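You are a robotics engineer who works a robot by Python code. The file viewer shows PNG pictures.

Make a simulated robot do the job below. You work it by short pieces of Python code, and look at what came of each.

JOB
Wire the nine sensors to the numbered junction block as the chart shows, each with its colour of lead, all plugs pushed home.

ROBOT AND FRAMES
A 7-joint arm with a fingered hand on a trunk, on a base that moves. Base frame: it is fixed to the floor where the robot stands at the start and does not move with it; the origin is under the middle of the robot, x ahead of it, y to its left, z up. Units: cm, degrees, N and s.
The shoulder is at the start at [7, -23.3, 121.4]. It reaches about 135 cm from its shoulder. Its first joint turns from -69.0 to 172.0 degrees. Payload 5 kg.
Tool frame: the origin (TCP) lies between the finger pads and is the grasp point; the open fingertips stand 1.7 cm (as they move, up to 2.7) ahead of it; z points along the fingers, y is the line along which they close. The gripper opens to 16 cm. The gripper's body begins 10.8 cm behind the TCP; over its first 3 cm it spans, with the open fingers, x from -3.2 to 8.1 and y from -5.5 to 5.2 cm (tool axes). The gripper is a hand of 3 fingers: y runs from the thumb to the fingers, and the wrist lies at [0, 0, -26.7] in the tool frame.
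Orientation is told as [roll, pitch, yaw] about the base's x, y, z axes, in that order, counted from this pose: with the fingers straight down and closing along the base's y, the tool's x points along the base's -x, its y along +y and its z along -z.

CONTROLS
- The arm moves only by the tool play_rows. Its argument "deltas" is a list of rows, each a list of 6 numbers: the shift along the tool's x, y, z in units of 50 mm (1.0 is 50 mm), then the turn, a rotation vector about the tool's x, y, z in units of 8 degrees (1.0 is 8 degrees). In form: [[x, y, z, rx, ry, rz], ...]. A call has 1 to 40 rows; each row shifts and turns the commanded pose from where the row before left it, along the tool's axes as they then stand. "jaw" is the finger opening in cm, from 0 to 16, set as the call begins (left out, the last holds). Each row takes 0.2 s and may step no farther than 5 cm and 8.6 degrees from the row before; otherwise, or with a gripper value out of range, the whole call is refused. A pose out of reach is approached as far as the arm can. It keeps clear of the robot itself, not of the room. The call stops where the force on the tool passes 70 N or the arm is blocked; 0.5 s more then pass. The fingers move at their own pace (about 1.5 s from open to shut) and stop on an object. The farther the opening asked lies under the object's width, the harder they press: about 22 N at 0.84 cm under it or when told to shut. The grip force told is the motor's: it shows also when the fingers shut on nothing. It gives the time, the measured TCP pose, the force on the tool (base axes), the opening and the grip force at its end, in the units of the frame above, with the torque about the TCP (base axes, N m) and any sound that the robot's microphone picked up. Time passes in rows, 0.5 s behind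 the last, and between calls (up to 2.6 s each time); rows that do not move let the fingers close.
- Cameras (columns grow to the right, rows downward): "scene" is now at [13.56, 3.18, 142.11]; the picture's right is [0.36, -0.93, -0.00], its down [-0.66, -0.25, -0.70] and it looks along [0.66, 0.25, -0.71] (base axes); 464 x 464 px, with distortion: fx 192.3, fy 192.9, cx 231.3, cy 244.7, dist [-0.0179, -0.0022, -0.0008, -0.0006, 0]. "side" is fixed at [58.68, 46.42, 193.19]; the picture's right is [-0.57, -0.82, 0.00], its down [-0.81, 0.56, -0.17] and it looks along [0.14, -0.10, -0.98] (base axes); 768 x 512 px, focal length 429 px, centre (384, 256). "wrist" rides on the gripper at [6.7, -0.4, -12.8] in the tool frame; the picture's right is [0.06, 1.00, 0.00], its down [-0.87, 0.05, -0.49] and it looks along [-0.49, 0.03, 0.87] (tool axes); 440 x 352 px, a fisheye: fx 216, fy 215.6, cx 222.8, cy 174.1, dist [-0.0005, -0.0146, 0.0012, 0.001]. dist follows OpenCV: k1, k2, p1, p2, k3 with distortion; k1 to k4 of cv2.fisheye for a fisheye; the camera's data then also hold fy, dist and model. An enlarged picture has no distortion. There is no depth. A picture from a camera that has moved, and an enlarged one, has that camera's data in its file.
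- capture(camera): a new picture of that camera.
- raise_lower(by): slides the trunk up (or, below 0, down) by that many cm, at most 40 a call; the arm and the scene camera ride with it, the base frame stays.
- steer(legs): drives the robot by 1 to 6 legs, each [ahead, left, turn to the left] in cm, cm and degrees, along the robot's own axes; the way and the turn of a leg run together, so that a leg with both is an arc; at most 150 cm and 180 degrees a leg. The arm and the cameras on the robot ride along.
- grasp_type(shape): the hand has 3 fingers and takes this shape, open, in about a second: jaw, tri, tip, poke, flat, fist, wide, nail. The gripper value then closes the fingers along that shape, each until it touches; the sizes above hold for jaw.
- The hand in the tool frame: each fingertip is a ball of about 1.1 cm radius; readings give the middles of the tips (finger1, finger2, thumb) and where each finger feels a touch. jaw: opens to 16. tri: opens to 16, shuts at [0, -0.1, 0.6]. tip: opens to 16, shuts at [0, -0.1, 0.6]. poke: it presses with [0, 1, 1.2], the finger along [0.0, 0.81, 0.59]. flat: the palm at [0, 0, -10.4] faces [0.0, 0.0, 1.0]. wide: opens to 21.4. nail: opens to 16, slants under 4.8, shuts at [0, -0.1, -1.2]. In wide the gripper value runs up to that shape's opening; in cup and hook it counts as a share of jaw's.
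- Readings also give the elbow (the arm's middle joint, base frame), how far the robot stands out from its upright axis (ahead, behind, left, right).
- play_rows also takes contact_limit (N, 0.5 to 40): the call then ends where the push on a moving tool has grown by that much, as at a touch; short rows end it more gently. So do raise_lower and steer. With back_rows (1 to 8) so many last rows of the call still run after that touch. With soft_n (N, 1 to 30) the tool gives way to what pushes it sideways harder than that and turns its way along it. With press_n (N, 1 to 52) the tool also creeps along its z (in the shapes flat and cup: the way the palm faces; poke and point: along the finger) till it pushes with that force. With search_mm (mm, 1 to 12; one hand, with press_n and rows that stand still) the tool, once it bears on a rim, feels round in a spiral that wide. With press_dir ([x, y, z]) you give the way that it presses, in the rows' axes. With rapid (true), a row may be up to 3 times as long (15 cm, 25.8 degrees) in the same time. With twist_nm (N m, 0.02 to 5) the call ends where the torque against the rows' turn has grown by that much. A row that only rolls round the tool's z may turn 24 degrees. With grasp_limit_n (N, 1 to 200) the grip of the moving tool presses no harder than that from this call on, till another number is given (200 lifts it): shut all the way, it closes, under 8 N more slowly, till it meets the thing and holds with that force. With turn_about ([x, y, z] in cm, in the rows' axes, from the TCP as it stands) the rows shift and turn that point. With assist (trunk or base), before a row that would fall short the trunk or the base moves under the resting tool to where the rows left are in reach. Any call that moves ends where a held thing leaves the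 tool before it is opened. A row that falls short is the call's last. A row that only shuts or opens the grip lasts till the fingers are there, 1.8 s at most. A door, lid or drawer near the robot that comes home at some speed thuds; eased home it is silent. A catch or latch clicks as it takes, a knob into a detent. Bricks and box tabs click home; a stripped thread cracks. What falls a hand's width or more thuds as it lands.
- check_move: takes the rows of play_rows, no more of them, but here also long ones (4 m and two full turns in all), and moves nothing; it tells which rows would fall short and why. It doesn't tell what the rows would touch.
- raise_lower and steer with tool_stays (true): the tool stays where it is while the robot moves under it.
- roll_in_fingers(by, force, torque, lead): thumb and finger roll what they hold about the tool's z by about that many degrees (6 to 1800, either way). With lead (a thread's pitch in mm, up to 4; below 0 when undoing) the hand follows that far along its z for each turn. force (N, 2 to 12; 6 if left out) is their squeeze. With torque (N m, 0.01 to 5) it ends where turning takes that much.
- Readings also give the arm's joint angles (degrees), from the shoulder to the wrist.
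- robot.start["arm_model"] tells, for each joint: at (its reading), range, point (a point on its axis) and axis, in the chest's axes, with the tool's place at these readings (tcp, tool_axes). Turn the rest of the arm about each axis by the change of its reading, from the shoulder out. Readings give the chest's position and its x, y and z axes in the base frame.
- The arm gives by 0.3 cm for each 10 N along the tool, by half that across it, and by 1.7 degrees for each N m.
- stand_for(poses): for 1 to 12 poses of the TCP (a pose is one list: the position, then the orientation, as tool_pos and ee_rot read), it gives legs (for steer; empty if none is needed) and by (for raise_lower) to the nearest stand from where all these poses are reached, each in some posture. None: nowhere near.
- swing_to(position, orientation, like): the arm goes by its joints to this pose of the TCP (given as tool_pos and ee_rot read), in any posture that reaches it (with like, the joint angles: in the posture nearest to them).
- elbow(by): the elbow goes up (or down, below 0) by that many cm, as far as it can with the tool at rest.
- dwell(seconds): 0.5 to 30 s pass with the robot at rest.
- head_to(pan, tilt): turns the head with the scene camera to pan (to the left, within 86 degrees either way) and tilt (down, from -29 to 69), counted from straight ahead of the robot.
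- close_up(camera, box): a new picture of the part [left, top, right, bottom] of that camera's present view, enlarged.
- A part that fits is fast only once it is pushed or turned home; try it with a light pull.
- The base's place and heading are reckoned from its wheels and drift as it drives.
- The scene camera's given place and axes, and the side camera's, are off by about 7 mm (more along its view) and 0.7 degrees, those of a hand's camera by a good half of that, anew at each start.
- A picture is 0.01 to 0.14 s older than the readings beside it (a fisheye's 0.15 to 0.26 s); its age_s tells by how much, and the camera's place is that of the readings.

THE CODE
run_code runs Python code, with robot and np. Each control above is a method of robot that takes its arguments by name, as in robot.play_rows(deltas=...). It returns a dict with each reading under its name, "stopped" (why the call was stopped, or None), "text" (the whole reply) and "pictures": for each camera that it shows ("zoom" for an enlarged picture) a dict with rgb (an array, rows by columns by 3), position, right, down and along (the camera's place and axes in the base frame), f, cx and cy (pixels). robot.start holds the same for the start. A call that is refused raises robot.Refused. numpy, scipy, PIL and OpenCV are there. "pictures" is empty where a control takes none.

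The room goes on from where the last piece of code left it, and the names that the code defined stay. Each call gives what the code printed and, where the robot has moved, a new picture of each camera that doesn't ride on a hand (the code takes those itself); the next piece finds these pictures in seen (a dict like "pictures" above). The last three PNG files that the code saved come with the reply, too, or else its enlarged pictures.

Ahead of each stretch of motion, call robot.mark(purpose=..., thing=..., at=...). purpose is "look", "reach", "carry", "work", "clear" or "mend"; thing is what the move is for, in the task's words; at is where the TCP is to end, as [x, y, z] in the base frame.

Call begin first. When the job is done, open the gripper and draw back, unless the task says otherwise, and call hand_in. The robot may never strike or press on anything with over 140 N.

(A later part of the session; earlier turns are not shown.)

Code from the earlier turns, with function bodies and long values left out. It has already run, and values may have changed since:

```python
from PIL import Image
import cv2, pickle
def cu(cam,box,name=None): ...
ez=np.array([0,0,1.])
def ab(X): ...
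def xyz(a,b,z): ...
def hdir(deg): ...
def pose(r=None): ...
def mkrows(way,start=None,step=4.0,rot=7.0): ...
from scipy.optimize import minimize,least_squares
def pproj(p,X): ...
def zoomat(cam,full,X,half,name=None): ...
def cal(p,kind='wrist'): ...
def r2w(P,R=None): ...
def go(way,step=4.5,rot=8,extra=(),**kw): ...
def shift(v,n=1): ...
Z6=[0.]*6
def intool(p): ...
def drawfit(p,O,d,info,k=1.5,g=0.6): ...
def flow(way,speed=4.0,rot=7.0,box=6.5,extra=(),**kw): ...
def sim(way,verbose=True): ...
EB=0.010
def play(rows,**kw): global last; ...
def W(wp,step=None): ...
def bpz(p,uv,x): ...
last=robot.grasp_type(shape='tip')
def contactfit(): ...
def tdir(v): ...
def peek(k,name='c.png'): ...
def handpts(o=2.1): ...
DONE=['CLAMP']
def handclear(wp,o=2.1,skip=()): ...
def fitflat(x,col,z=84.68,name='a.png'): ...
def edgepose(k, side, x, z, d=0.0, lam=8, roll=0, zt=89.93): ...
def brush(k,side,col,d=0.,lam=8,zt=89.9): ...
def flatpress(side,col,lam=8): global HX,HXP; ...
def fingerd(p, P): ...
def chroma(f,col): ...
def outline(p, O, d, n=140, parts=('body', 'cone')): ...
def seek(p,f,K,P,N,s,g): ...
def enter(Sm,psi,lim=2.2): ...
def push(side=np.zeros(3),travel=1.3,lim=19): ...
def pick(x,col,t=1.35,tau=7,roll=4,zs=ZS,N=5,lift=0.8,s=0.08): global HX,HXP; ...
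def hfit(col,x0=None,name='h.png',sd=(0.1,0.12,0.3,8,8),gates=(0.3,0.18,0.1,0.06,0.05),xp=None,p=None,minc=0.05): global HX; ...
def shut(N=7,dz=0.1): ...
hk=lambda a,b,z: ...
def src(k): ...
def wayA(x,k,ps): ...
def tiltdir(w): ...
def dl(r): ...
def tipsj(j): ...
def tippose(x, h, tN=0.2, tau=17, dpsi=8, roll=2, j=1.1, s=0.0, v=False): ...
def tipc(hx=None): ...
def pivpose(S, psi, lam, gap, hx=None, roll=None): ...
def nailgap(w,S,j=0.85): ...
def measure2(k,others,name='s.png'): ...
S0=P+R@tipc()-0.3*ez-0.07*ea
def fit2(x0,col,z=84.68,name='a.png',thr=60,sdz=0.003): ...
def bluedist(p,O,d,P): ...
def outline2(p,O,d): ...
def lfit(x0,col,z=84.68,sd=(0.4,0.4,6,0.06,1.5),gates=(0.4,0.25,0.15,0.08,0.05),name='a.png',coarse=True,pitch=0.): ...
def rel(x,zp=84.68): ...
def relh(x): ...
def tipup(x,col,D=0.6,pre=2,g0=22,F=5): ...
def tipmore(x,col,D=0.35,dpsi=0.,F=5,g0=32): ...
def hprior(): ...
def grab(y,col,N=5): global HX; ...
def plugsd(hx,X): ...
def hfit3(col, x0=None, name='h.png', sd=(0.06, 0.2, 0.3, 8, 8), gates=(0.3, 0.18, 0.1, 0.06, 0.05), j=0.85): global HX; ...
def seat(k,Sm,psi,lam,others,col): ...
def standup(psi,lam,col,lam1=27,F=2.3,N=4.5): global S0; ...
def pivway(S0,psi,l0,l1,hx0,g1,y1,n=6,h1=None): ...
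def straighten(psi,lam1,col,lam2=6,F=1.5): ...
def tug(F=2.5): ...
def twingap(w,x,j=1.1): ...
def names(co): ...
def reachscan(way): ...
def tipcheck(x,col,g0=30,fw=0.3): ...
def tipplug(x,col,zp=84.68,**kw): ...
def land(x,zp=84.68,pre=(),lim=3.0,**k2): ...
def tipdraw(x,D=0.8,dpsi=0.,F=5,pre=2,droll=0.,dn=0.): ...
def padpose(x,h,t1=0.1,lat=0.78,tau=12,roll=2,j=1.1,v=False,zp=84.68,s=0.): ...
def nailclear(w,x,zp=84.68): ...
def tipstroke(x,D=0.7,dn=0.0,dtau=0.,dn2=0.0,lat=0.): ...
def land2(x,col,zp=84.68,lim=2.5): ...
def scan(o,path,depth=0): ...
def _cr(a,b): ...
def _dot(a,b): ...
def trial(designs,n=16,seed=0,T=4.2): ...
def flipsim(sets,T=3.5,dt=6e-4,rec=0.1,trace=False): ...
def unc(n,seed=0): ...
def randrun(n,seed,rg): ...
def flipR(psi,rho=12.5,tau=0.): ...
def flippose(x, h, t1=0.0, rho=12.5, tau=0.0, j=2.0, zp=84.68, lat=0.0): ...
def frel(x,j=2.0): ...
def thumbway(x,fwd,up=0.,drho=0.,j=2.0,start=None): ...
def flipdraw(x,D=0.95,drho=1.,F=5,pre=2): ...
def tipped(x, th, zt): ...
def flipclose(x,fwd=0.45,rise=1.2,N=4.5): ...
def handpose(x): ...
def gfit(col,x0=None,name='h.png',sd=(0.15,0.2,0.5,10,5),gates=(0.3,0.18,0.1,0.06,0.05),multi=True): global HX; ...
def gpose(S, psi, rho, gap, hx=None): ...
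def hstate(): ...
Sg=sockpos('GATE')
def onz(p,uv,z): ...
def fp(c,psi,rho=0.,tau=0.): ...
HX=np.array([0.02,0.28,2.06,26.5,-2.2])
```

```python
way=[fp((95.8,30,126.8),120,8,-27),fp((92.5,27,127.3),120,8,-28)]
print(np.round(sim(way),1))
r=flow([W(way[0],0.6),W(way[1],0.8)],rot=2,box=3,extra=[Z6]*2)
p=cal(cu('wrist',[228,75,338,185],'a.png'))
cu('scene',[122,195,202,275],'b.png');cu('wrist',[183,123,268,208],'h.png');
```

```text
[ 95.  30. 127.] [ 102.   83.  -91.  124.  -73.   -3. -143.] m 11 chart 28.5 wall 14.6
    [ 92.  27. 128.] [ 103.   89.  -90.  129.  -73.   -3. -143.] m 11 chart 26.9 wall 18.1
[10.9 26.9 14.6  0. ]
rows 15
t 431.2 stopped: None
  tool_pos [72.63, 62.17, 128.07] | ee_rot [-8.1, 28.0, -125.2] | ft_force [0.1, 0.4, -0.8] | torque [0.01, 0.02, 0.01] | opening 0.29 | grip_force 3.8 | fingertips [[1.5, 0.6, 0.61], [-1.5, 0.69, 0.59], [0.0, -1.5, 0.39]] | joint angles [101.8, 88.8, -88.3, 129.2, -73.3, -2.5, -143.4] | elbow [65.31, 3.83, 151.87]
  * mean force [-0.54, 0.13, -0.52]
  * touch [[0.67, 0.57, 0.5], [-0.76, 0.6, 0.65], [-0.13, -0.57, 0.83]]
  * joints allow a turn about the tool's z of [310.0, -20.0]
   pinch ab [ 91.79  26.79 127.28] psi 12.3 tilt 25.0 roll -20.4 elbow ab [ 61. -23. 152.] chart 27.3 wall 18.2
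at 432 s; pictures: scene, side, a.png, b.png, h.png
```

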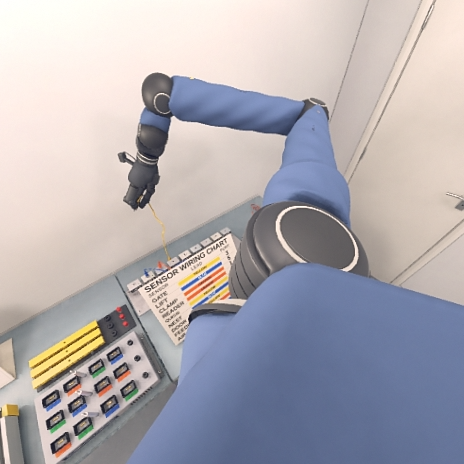

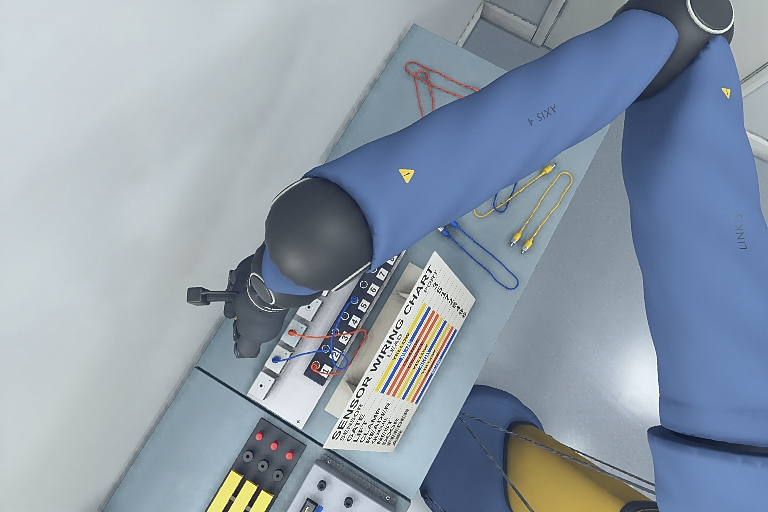

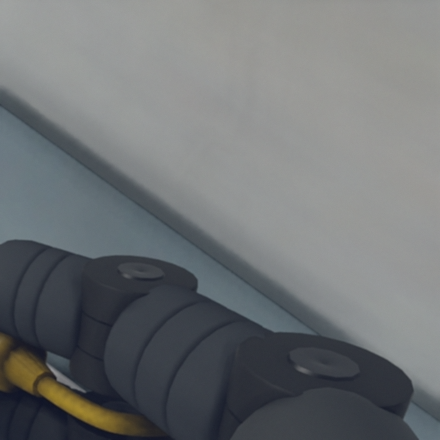

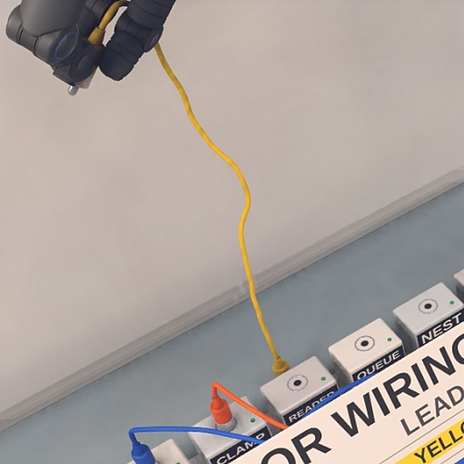

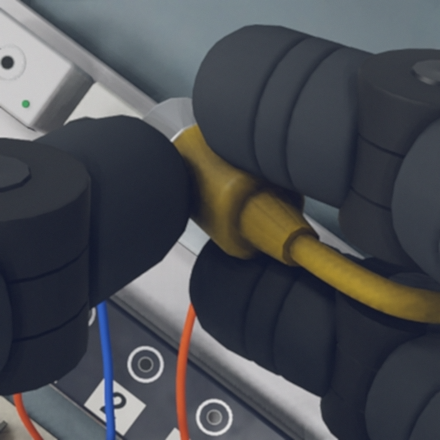

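```python
way=[fp((96,23.5,127.2),120,8,-27),fp((96,28.5,125.2),120,8,-26),fp((95.8,35,122),122,7,-24),fp((95,41.5,114.5),128,4,-19),fp((93.5,44.5,104),136,-3,-10)]
print(np.round(sim(way),1))
robot.mark(purpose='carry',thing='yellow lead to GATE',at=[float(v) for v in W(gpose(Sg,140,-12,1.0))[0]])
r=flow([W(way[0],0.9),W(way[1],1.3),W(way[2],1.7),W(way[3],2.2),W(way[4],2.4)],rot=4,box=5)
Image.fromarray(robot.capture(camera='wrist')['pictures']['wrist']['rgb']).resize((1100,880)).save('w.png')
cu('scene',[112,205,202,295],'b.png');cu('wrist',[183,123,268,208],'h.png');
```

```text
[ 96.  23. 128.] [ 101.   89.  -89.  123.  -73.   -0. -150.] m 11 chart 28.0 wall 14.4
    [ 96.  28. 126.] [ 100.   84.  -90.  124.  -72.   -3. -145.] m 11 chart 27.5 wall 14.3
    [ 96.  35. 123.] [  97.   77.  -92.  123.  -71.   -6. -141.] m 13 chart 25.3 wall 14.1
    [ 95.  42. 115.] [  93.   67.  -96.  119.  -70.  -10. -141.] m 13 chart 20.4 wall 14.1
    [ 93.  45. 105.] [  88.   56. -101.  113.  -73.  -15. -143.] m 11 chart 15.1 wall 14.4
[10.5 15.1 14.1  0. ]
rows 28
t 437.8 stopped: None
  tool_pos [66.3, 78.82, 104.44] | ee_rot [2.9, 10.3, -109.1] | ft_force [0.7, -1.0, 0.0] | torque [-0.01, 0.03, 0.03] | opening 0.07 | grip_force 4.3 | fingertips [[1.5, 0.6, 0.61], [-1.5, 0.69, 0.59], [0.0, -1.5, 0.39]] | joint angles [90.6, 56.7, -104.3, 113.8, -70.8, -14.2, -142.8] | elbow [74.32, 34.13, 150.27]
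  * touch [[0.74, 0.52, 0.53], [-0.68, 0.52, 0.61], [-0.15, -0.65, 0.78]]
  * joints allow a turn about the tool's z of [310.0, -30.0]
   pinch ab [ 93.    44.21 103.78] psi 21.9 tilt 10.6 roll -4.3 elbow ab [ 82.   1. 150.] chart 15.0 wall 15.1
at 438 s; pictures: scene, side, w.png, b.png, h.png
```

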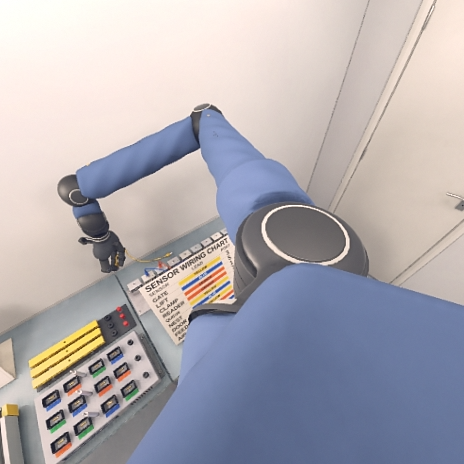

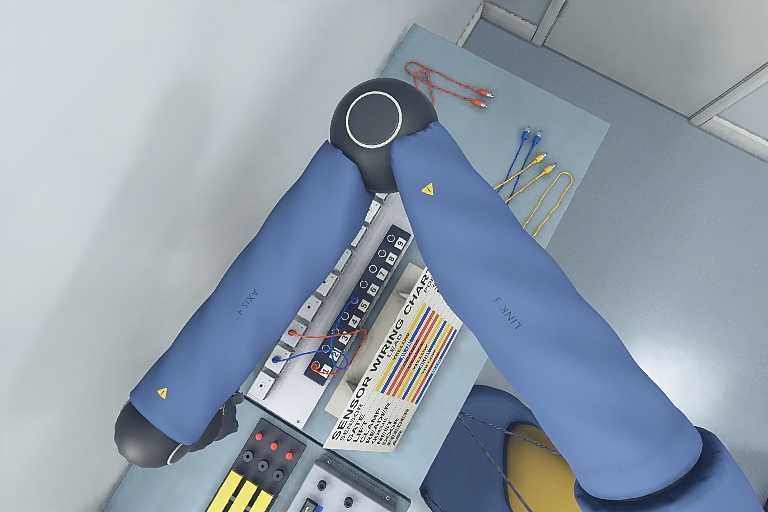

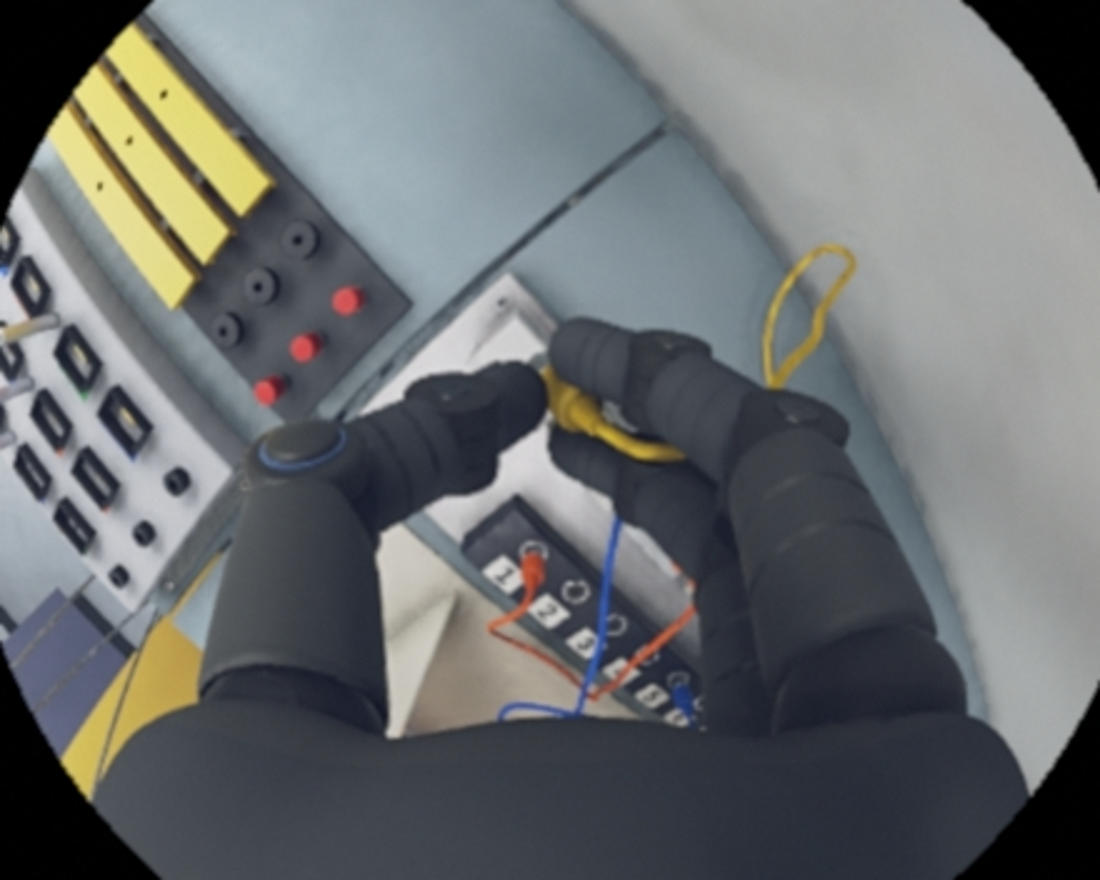

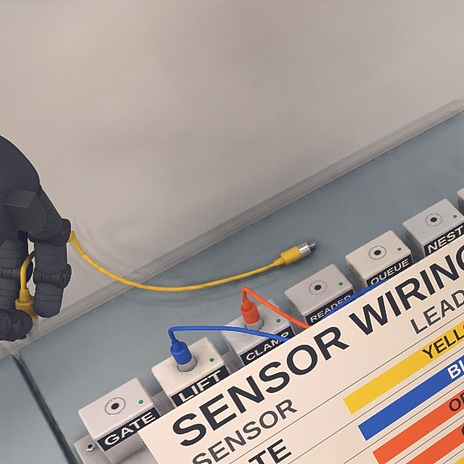

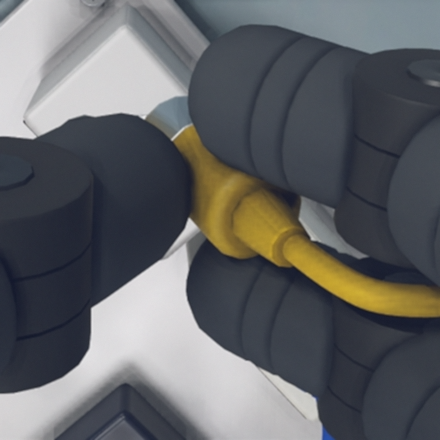

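```python
def fingerd2(p,P,O,d):
    # as fingerd, but only finger parts nearer to the camera than the plug count
    T=np.array(last['fingertips']);D=np.full(len(P),9.);ts=np.linspace(0,4,21);A=O+ts[:,None]*d;uv=pproj(p,A);near=np.linalg.norm(P[:,None]-uv[None],axis=2).argmin(1);dp=np.linalg.norm(A-p['position'],axis=1)[near]
    for i in range(3):
        a,b,r1,r2=(T[i]+[0,0.17,0.05],T[i]+[0,-1.05,-1.75],1.17,1.25) if i==2 else (T[i],T[i]+[0,1.85,-1.5],1.0,1.1)
        for s in np.linspace(0,1,8):
            c=a*(1-s)+b*s;k=p['f']/((c-p['position'])@p['along']);g=np.linalg.norm(P-pproj(p,c),axis=1)/k-(r1*(1-s)+r2*s)
            D=np.where(np.linalg.norm(c-p['position'])<dp+0.25,np.minimum(D,g),D)
    return D
def gfit(col,x0=None,name='h.png',sd=(0.15,0.2,0.4,8,4),gates=(0.25,0.16,0.1,0.06,0.05),multi=True):
    global HX
    p=intool(cu('wrist',[183,123,268,208]));xp=np.array(HX if x0 is None else x0,float);sd=np.array(sd,float)
    f=cv2.GaussianBlur(p['rgb'].astype(np.float32),(0,0),0.7);K=cv2.GaussianBlur(chroma(f,col),(0,0),1.0);T=np.array(last['fingertips']);tc=last.get('touch') or [None]*3;rr=[0.88,0.88,1.03]
    def pads(y):
        c=[]
        for i in range(3):
            g=plugsd(y,T[i])-rr[i];c+=[g/0.13,plugsd(y,np.array(tc[i]))/0.1] if tc[i] is not None else [min(g,0)/0.13]
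        return np.array(c)
    x1=least_squares(lambda y:np.r_[pads(y),(y-xp)/sd],xp,x_scale=sd).x;out=[]
    for x,gs in [(xp,gates[2:]),(x1,gates[1:])]+([(x1+[0,0,a,b,0],gates) for a,b in ([0,0],[0.3,0],[-0.3,0],[0,7],[0,-7])] if multi else []):
        for g in gs:
            O,d=handpose(x);P0,N,s=outline2(p,O,d);P,con,outk=seek(p,f,K,P0,N,s,g);use=(con>0.05)&(fingerd2(p,P,O,d)>0.03)&(fingerd2(p,P0,O,d)>0.0)&(np.linalg.norm(P-P0,axis=1)<(g+0.02)*s)
            if use.sum()<10: break
            def raw(y): return bluedist(p,*handpose(y),P[use])/s-EB-y[5]
            def res(y):
                e=raw(y)/0.05;return np.r_[e/(1+(e/(g/0.06))**2)**0.3,(y[:5]-xp)/sd,y[5]/0.008,pads(y[:5])]
            r_=least_squares(res,np.r_[x,0],x_scale=np.r_[sd,0.01]);x=r_.x[:5]
        else: e=raw(r_.x);out.append((np.exp(-(e/0.025)**2).sum(),x,P[use],np.sqrt((e**2).mean()),np.sqrt(np.diag(np.linalg.pinv(r_.jac.T@r_.jac)))[:5]))
    q,x,Pu,rms,s_=max(out,key=lambda t:t[0]);HX=x;O,d=handpose(x)
    print('gfit',x,'pin end',tipc(),'n',len(Pu),'q %.0f rms %.3f'%(q,rms),'sd',s_,'t of pads',(T-O)@d,'gaps',np.array([plugsd(x,T[i])-rr[i] for i in range(3)]))
    if name: Image.fromarray(drawfit(p,O,d,dict(P=Pu,eq=np.ones(len(Pu),bool)),k=1.8,g=0.55)).save(name)
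    return x
gfit('y');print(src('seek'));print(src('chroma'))
```

```text
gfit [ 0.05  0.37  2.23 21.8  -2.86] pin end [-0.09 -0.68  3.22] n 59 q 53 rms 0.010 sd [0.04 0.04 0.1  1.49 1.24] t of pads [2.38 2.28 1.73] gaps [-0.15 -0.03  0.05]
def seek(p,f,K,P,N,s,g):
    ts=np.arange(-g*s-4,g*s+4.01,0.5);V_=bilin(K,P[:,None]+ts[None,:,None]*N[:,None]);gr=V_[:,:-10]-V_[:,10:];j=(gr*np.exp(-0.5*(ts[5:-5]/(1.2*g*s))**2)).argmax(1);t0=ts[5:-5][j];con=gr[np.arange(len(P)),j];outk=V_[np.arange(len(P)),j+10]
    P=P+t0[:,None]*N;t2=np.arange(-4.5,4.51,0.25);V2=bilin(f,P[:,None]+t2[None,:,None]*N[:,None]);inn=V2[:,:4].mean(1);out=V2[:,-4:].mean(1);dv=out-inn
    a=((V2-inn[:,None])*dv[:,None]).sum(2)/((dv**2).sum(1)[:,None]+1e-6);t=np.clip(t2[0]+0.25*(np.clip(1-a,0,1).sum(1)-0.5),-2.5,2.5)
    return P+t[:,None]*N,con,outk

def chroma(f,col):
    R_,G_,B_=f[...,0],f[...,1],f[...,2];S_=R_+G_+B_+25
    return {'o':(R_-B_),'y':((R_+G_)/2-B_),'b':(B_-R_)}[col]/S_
at 438 s; pictures: h.png
```

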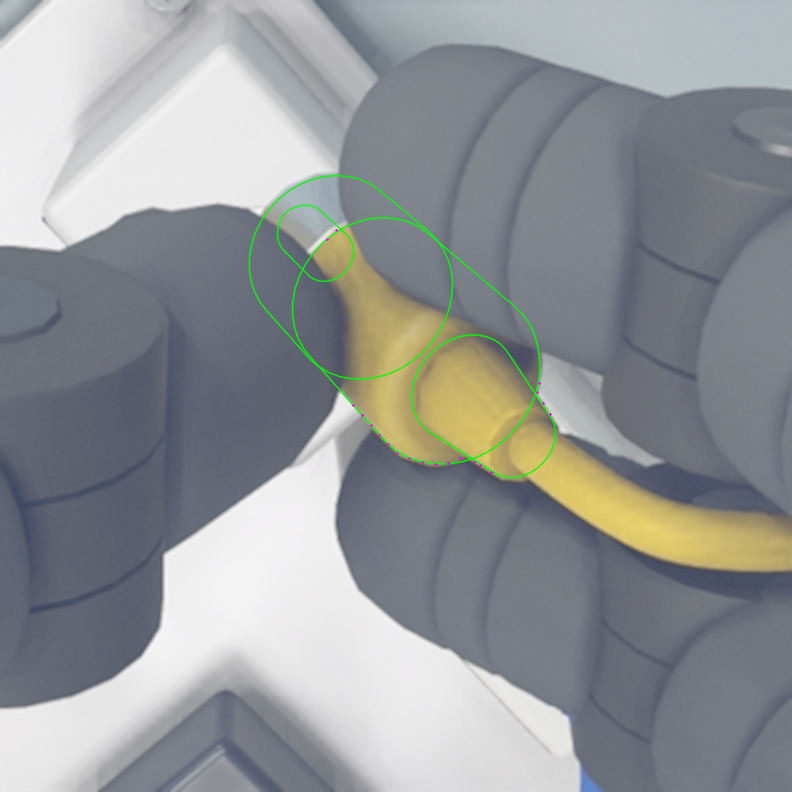

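```python
way=[gpose(Sg+0.5*hdir(60),140,-9,4.0),gpose(Sg,140,-10,1.1)]
print(np.round(sim(way),1),handclear(way[-1],0.4))
r=flow([W(way[0],2.0),W(way[1],1.0)],rot=3,box=3)
gfit('y');print(hstate())
Sm=measure2('GATE',['LIFT','READER','QUEUE','P2','P3','P4'][1:])
sc=cal(robot.capture(camera='scene')['pictures']['scene'],'scene');zoomat('scene',sc,Sg+1.5*ez,16,'b.png');
```

```text
[91. 44. 98.] [  87.   50. -109.  110.  -74.  -18. -143.] m 10 chart 12.3 wall 15.7
    [91. 43. 95.] [  85.   50. -110.  109.  -73.  -20. -143.] m 11 chart 11.3 wall 16.8
[ 9.7 11.3 15.7  0. ] sens 2.9 block 9.8 wall 14.6 table 9.3 plug 2.7 LIFT
rows 10
t 439.9 stopped: None
  tool_pos [64.59, 76.35, 94.86] | ee_rot [10.2, 2.5, -105.2] | ft_force [-1.1, 0.7, -0.3] | torque [-0.02, -0.02, 0.0] | opening 0.07 | grip_force 3.9 | fingertips [[1.5, 0.6, 0.61], [-1.5, 0.69, 0.59], [0.0, -1.5, 0.39]] | joint angles [88.6, 48.9, -114.2, 110.3, -71.0, -19.2, -141.3] | elbow [73.6, 41.37, 148.26]
  * touch [[0.8, 0.52, 0.47], [-0.67, 0.43, 0.66], [-0.11, -0.56, 0.81]]
  * joints allow a turn about the tool's z of [310.0, -30.0]
   pinch ab [90.44 42.55 94.29] psi 25.1 tilt 6.5 roll 5.5 elbow ab [ 84.   8. 148.] chart 11.0 wall 17.4
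gfit [ 0.05  0.37  2.23 21.24 -3.07] pin end [-0.1  -0.65  3.24] n 63 q 57 rms 0.009 sd [0.04 0.04 0.1  1.46 1.23] t of pads [2.38 2.27 1.75] gaps [-0.15 -0.03  0.06]
pin tip [90.87 43.16 91.26] psi 139.5 rho -10.2 tau -2.5 lean [ 8.78 -6.58]
   GATE off [0.1  0.08] q 0.49
   READER off [-0.46  0.32] q 0.08
   QUEUE off [-0.28  0.34] q 0.02
   P2 off [0.22 0.22] q 0.73
   P3 off [0.22 0.27] q 0.75
   P4 off [0.23 0.32] q 0.47
socket shift [-0.01 -0.01 -0.21] rot [ 0.15 -0.02  0.23] sd [0.02 0.04 0.1 ] px 0.3 ['GATE', 'P2', 'P3', 'P4']
pin end - socket [-0.25 -0.11  1.44]
at 440 s; pictures: scene, side, h.png, s.png, b.png
```

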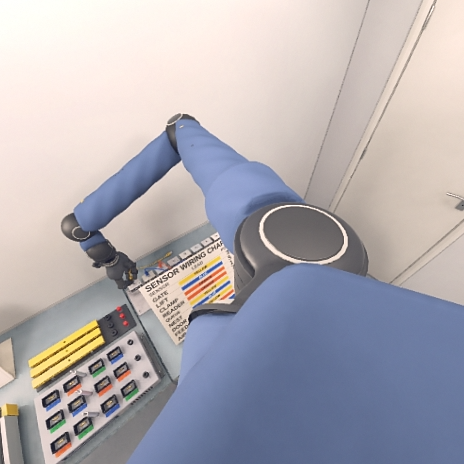

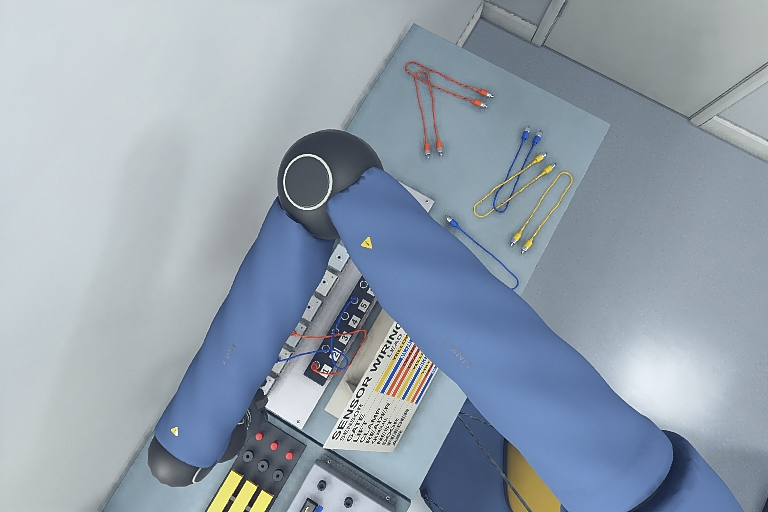

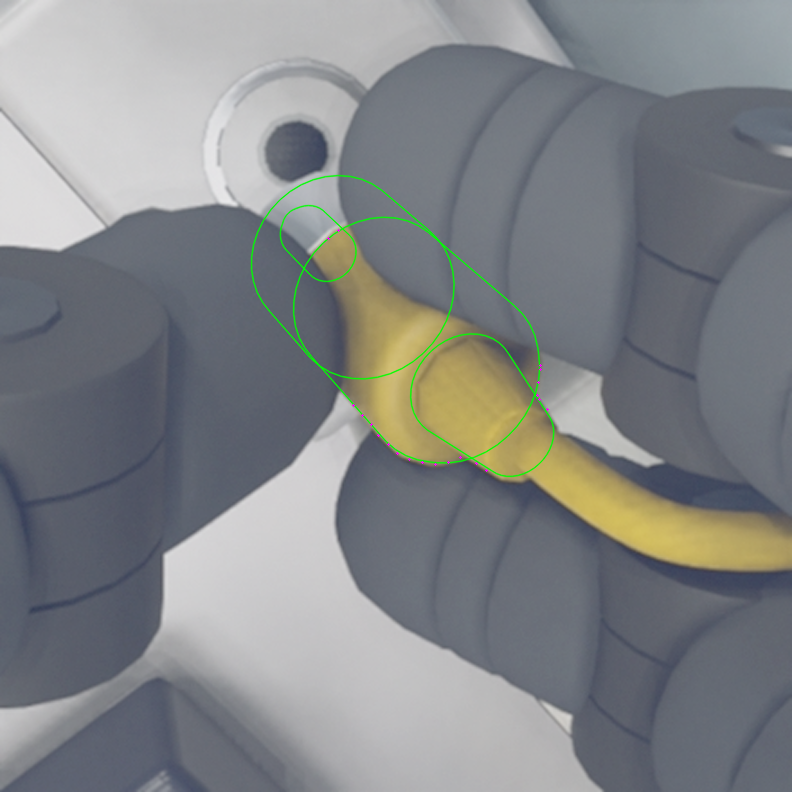

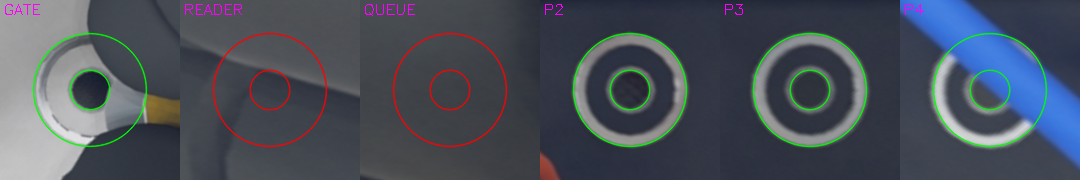

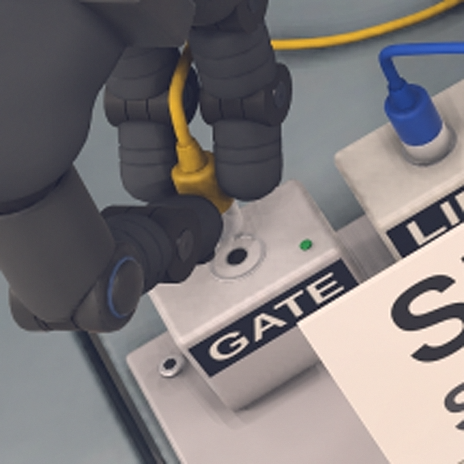

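```python
def gseat(Sm,psi,rho,lim=2.2):
    go([W(gpose(Sm,psi,rho,0.45),0.35),W(gpose(Sm,psi,rho,0.2),0.15),W(gpose(Sm,psi,rho,-0.75),0.135)],rot=2.5,contact_limit=lim)
    P,R=r2w(*pose());e=ab(P+R@tipc()-Sm)-[0,0,0.3];print('pin tip - socket',e,'force',ab(np.array(last['ft_force'])));return e
robot.mark(purpose='work',thing='yellow plug into GATE',at=[float(v) for v in W(gpose(Sm,140,-10,-0.9))[0]])
gseat(Sm,140,-10);gfit('y');print(hstate())
zoomat('scene',sc,Sg+1.5*ez,16,'b.png');
```

```text
t 442.1 stopped: stopped in row 8: the force on the tool changed by as much as was asked; the commanded pose now lies on the row's line, as far along as the tool got
  tool_pos [64.78, 76.45, 93.43] | ee_rot [10.1, 3.3, -105.1] | ft_force [-1.6, 0.2, 0.7] | torque [-0.01, 0.05, -0.01] | opening 0.07 | grip_force 4.0 | fingertips [[1.5, 0.6, 0.61], [-1.5, 0.69, 0.59], [0.0, -1.5, 0.39]] | joint angles [87.5, 49.1, -114.8, 109.5, -68.7, -20.5, -142.6] | elbow [73.85, 41.2, 147.59]
  * touch [[0.7, 0.46, 0.52], [-0.7, 0.5, 0.57], [-0.06, -0.66, 0.9]]
  * joints allow a turn about the tool's z of [320.0, -30.0]
  * stopped in row 8 the force on the tool changed by as much as was asked; the commanded pose now lies on the row's line, as far along as the tool got
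   pinch ab [90.66 42.56 92.85] psi 25.1 tilt 7.2 roll 5.1 elbow ab [ 85.   7. 148.] chart 10.8 wall 17.2
pin tip - socket [-0.01 -0.06  0.02] force [-1.37  0.86  0.7 ]
gfit [ 0.03  0.38  2.28 22.12 -3.05] pin end [-0.12 -0.7   3.27] n 66 q 58 rms 0.010 sd [0.04 0.04 0.1  1.49 1.19] t of pads [2.44 2.33 1.77] gaps [-0.13 -0.05  0.06]
pin tip [91.06 43.22 89.79] psi 139.4 rho -10.1 tau -3.3 lean [ 9.02 -7.79]
at 442 s; pictures: scene, side, h.png, b.png
```

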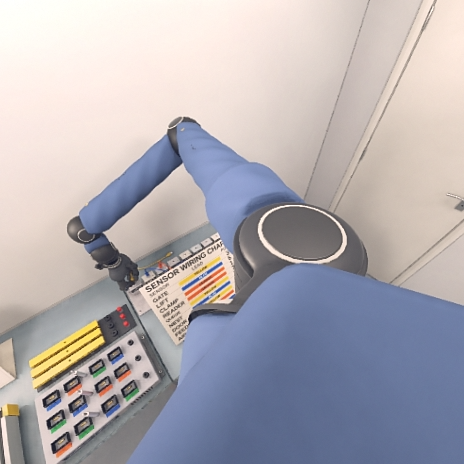

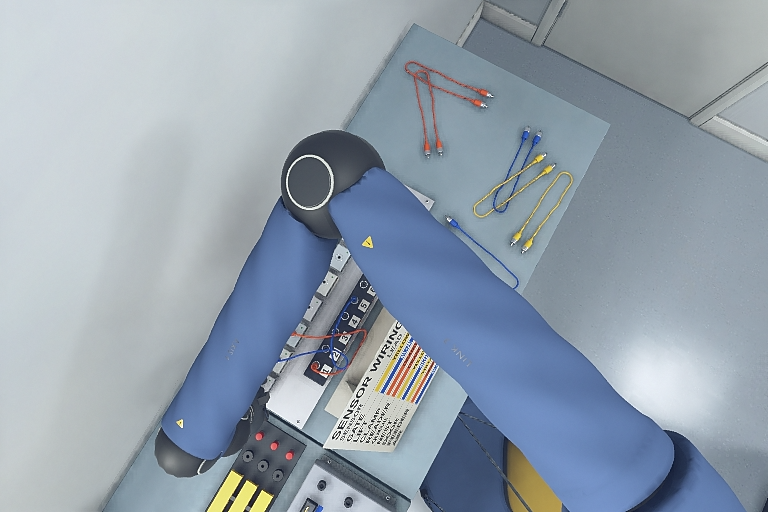

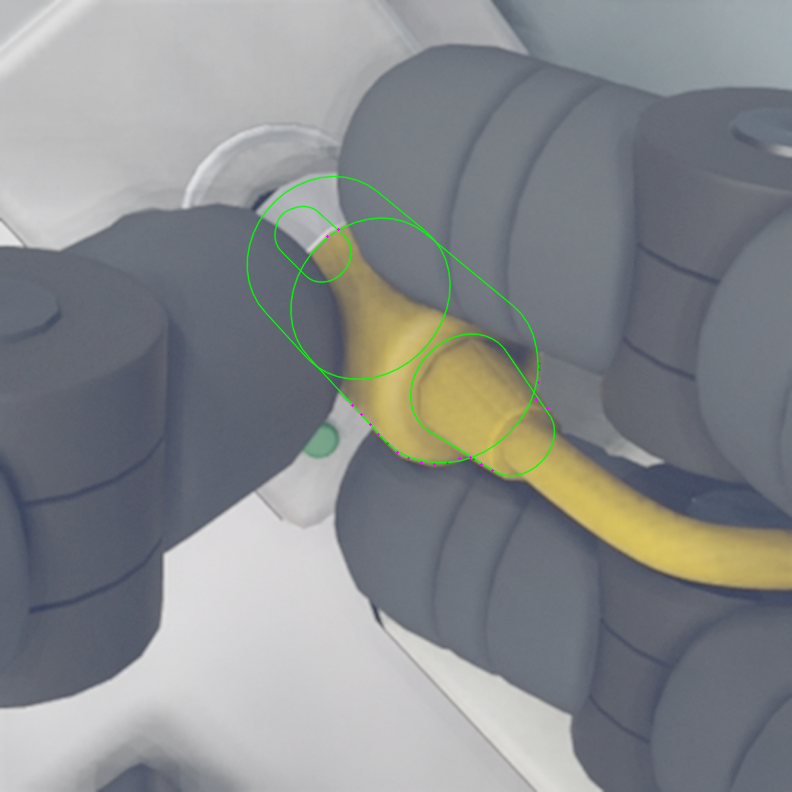

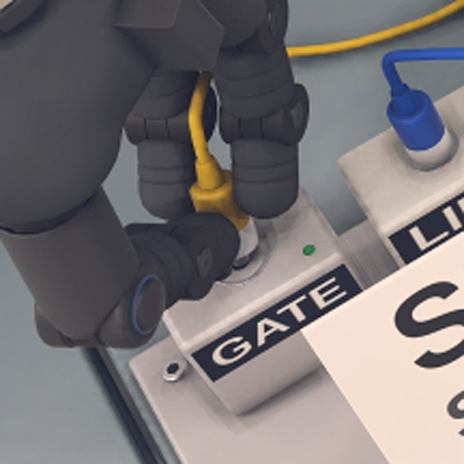

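```python
def gpivot(psi,rho1,F=3.,S=None,n=5,**kw):
    global S0,HX
    P,R=r2w(*pose());S0=P+R@tipc()-0.3*ez;S1=S0 if S is None else np.r_[S[:2],S0[2]];rho0=np.degrees(np.arcsin(-R[2,1]));way=[];hx=HX.copy()
    for s in np.linspace(0,1,n+1)[1:]:
        hx=HX.copy();hx[3]+=(-rho1-HX[3])*s;way.append(gpose(S0+(S1-S0)*min(1,2*s),psi,rho0+(rho1-rho0)*s,0,hx))
    r=play([Z6]+mkrows([W(w,0.4) for w in way],step=0.4,rot=4),press_n=F,press_dir=tiltdir(way[2]),**kw);print('pivot',r['stopped'],ab(np.array(r['ft_force'])),r['opening'],r.get('heard'));return hx
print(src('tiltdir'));print(np.round(sim([gpose(Sm,140,-14,-0.9,[0.03,0.38,2.28,14,-3])]),1))
hx=gpivot(140,-14,3.,S=Sm+0.06*hdir(140));gfit('y',x0=hx);print(hstate(),ab(Sm))
zoomat('scene',sc,Sg+1.5*ez,16,'b.png');
```

```text
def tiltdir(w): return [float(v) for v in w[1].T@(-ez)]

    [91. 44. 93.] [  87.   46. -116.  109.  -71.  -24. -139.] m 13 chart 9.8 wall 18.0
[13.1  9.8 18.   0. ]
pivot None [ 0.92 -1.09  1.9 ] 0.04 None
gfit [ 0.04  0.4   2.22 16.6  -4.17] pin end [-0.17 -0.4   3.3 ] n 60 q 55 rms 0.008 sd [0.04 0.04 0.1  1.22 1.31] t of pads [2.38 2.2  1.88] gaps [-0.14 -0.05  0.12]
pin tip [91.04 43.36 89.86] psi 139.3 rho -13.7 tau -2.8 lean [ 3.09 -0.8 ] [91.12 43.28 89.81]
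at 444 s; pictures: scene, side, h.png, b.png
```

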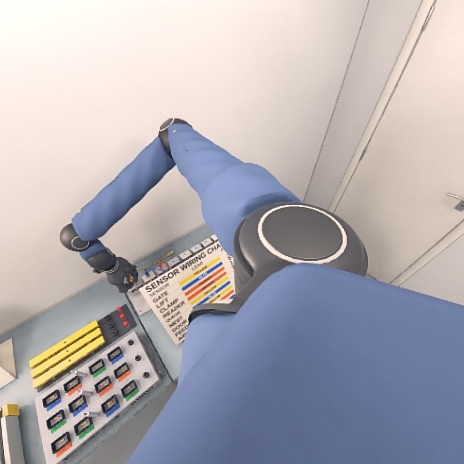

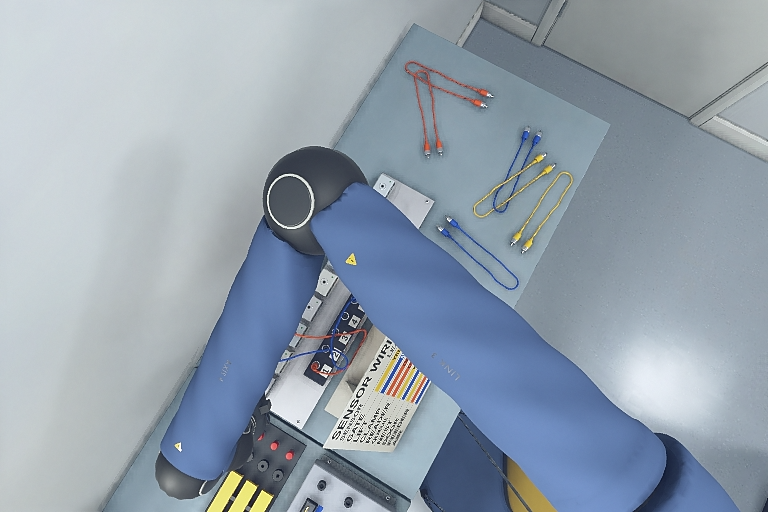

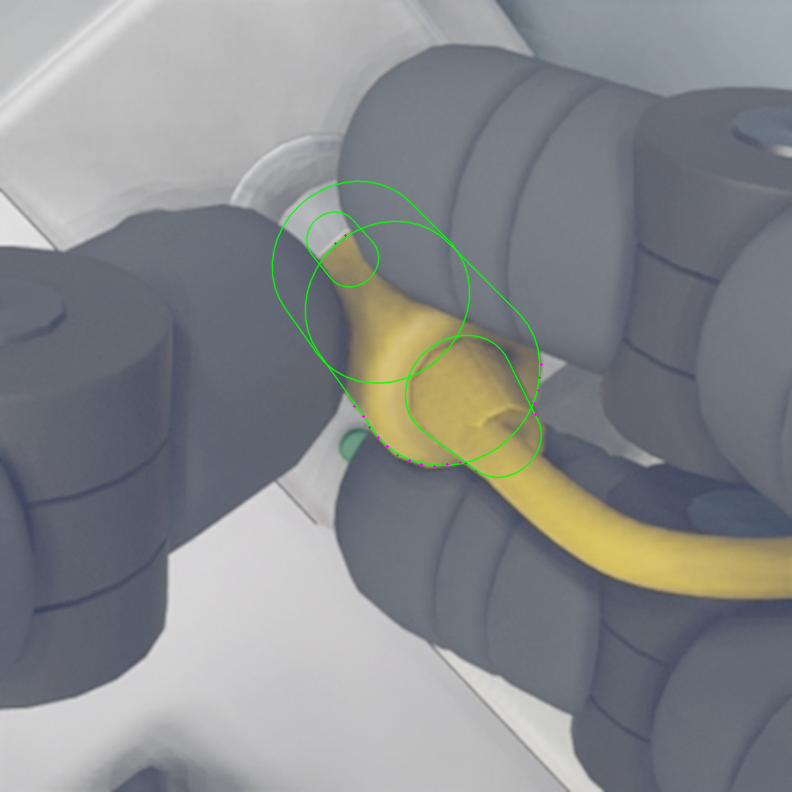

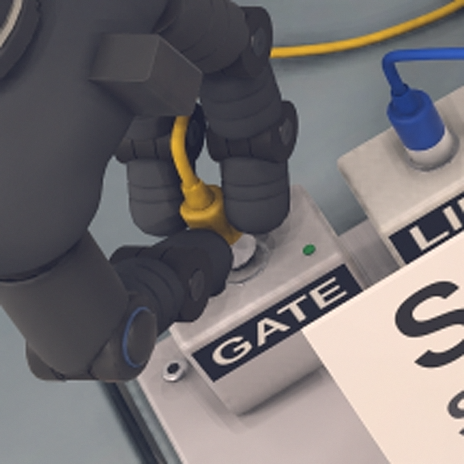

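```python
def gpush(side=np.zeros(3),travel=1.3,lim=17,N=6):
    P0=pose()[0].copy();r=play(shift(side-travel*ez,7),grasp_limit_n=N,contact_limit=lim)
    print('push: heard',r.get('heard'),'stopped',r['stopped'] and r['stopped'][:30],'force',ab(np.array(r['ft_force'])),'down %.2f'%(P0[2]-pose()[0][2]),'opening',r['opening'],r['fingertips'],r.get('touch'));return 'snap' in r['text']
ok=gpush(xyz(-0.06,0,0),1.3);gfit('y');print(hstate())
zoomat('scene',sc,Sg+1.5*ez,16,'b.png');
```

```text
push: heard snap stopped None force [-2.16 -1.31  9.2 ] down 0.80 opening 0.04 [[1.53, 0.44, 0.54], [-1.48, 0.61, 0.59], [-0.06, -1.28, 0.37]] [[0.71, 0.49, 0.41], [-0.65, 0.42, 0.6], [-0.14, -0.41, 0.64]]
gfit [ 0.02  0.42  2.   14.54 -3.49] pin end [-0.13 -0.23  3.11] n 50 q 47 rms 0.007 sd [0.05 0.04 0.11 2.15 2.39] t of pads [2.15 1.96 1.79] gaps [-0.11 -0.09 -0.06]
pin tip [90.94 43.52 89.28] psi 139.4 rho -13.7 tau -2.9 lean [ 1.03 -0.08]
at 446 s; pictures: scene, side, h.png, b.png
```

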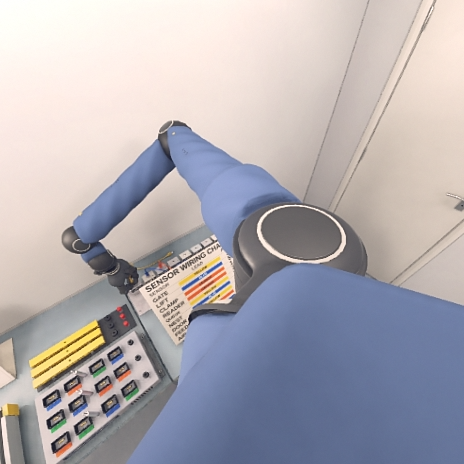

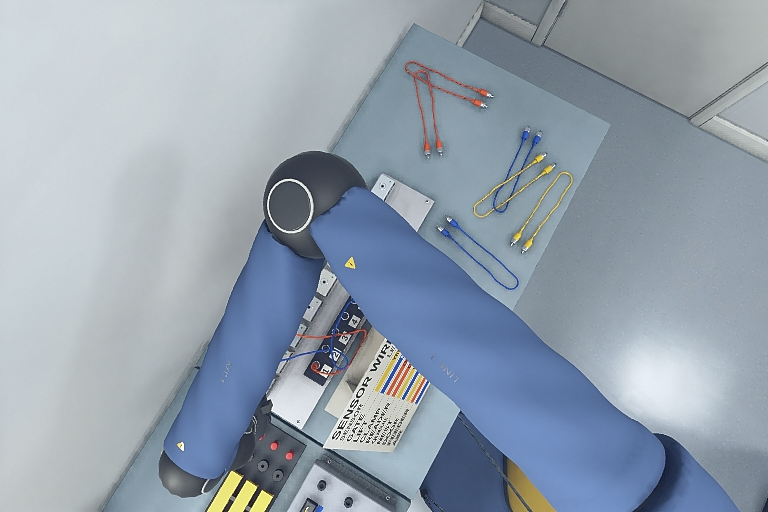

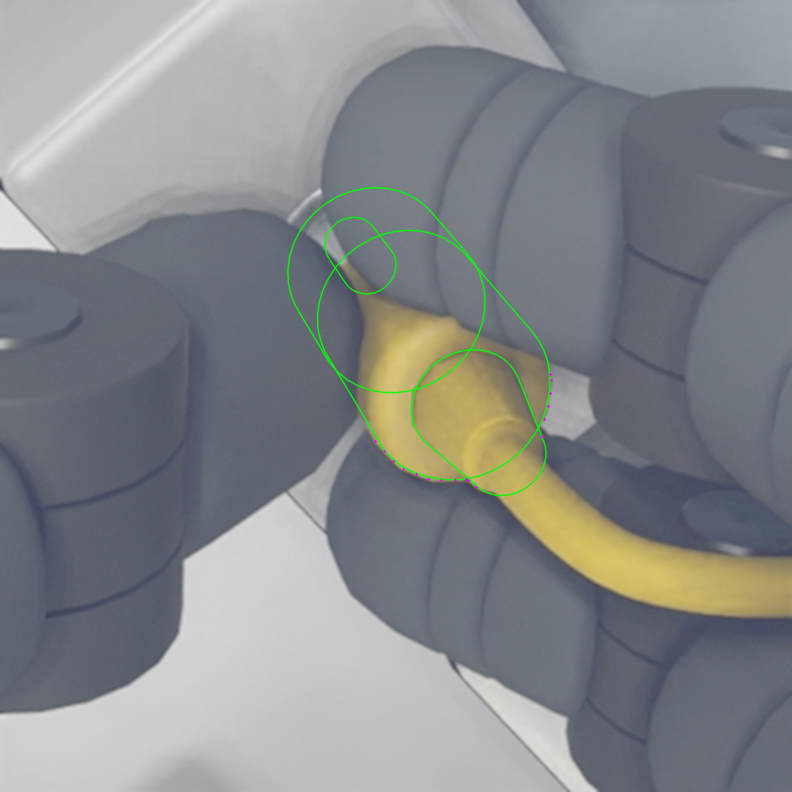

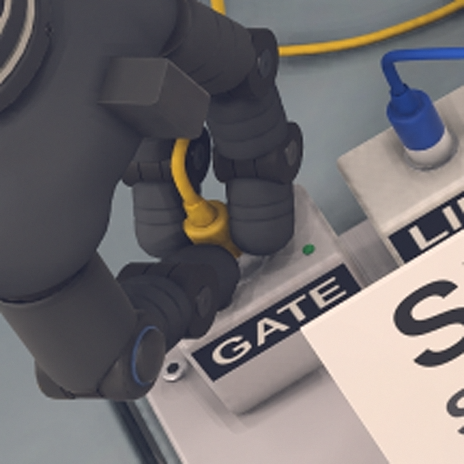

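```python
f=tug()
print(f)
```

```text
pull: force [-2.07  0.65 -2.32] up -0.08 heard None
-2.32
at 447 s; pictures: scene, side
```

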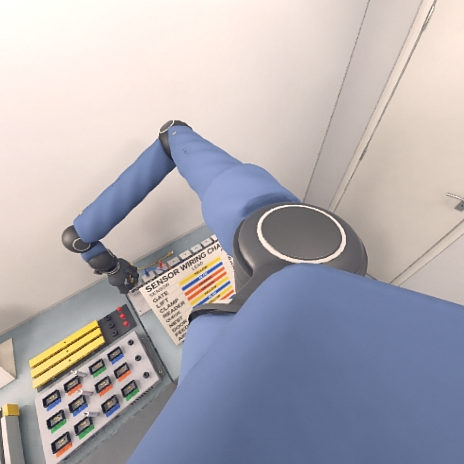

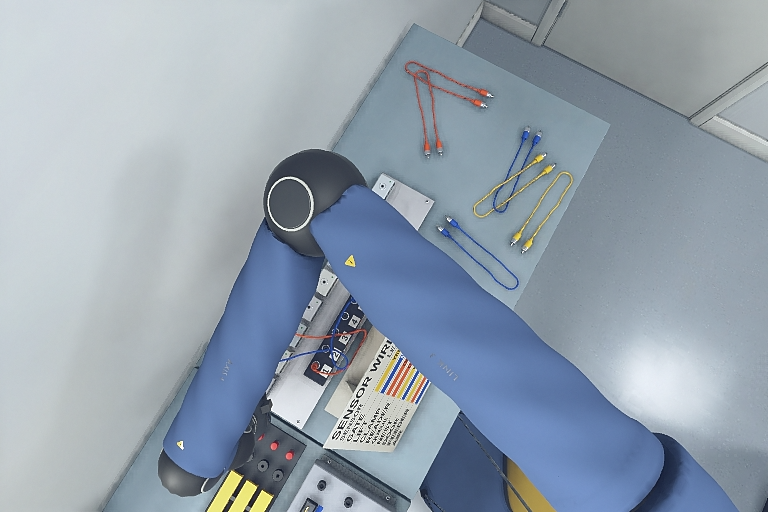

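```python
DONE.append('GATE')
P,R=r2w(*pose());c=ab(P+R@np.array([0,0.2,0.6]));print(c)
way=[(P+3.0*ez,R),fp((c[0]+0.3,c[1]-0.3,c[2]+7),138,-8,-4),fp((c[0]+1.5,c[1]-1.5,c[2]+11.5),130,0,-6)]
print(np.round(sim(way),1))
robot.mark(purpose='clear',thing='yellow plug in GATE',at=[float(v) for v in W(way[-1])[0]])
r=play([Z6]*2,jaw=2.0,grasp_limit_n=5);print(r['ft_force'],r['opening'],r.get('touch'),r.get('heard'))
if r.get('touch') is None:
    r=flow([W(way[0],1.2),W(way[1],2),W(way[2],2)],rot=4,box=2.5)
cu('scene',[107,205,207,305],'b.png');Image.fromarray(robot.capture(camera='wrist')['pictures']['wrist']['rgb']).resize((1100,880)).save('w.png')
```

```text
[90.92 43.41 92.04]
    [91. 44. 96.] [  89.   47. -115.  111.  -73.  -22. -138.] m 11 chart 10.4 wall 18.1
    [ 91.  43. 100.] [  91.   51. -112.  112.  -72.  -16. -140.] m 12 chart 12.1 wall 17.1
    [ 92.  42. 104.] [  93.   57. -109.  113.  -70.   -9. -139.] m 13 chart 13.3 wall 14.6
[10.9 10.4 14.6  0. ]
[0.1, 0.1, -0.4] 1.97 None None
rows 10
t 450.2 stopped: None
  tool_pos [66.04, 75.91, 104.3] | ee_rot [0.2, 5.9, -114.8] | ft_force [0.2, -0.3, -0.4] | torque [0.0, -0.02, 0.01] | opening 1.93 | grip_force 0.1 | fingertips [[1.55, 2.14, 0.68], [-1.47, 2.16, 0.58], [0.01, -2.16, 0.52]] | joint angles [93.4, 57.5, -108.4, 113.3, -70.7, -8.8, -138.3] | elbow [74.26, 32.82, 151.7]
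  * joints allow a turn about the tool's z of [310.0, -30.0]
   pinch ab [ 91.45  41.71 103.7 ] psi 16.2 tilt 5.5 roll -5.0 elbow ab [ 81.  -0. 152.] chart 14.5 wall 15.0
at 450 s; pictures: scene, side, b.png, w.png
```

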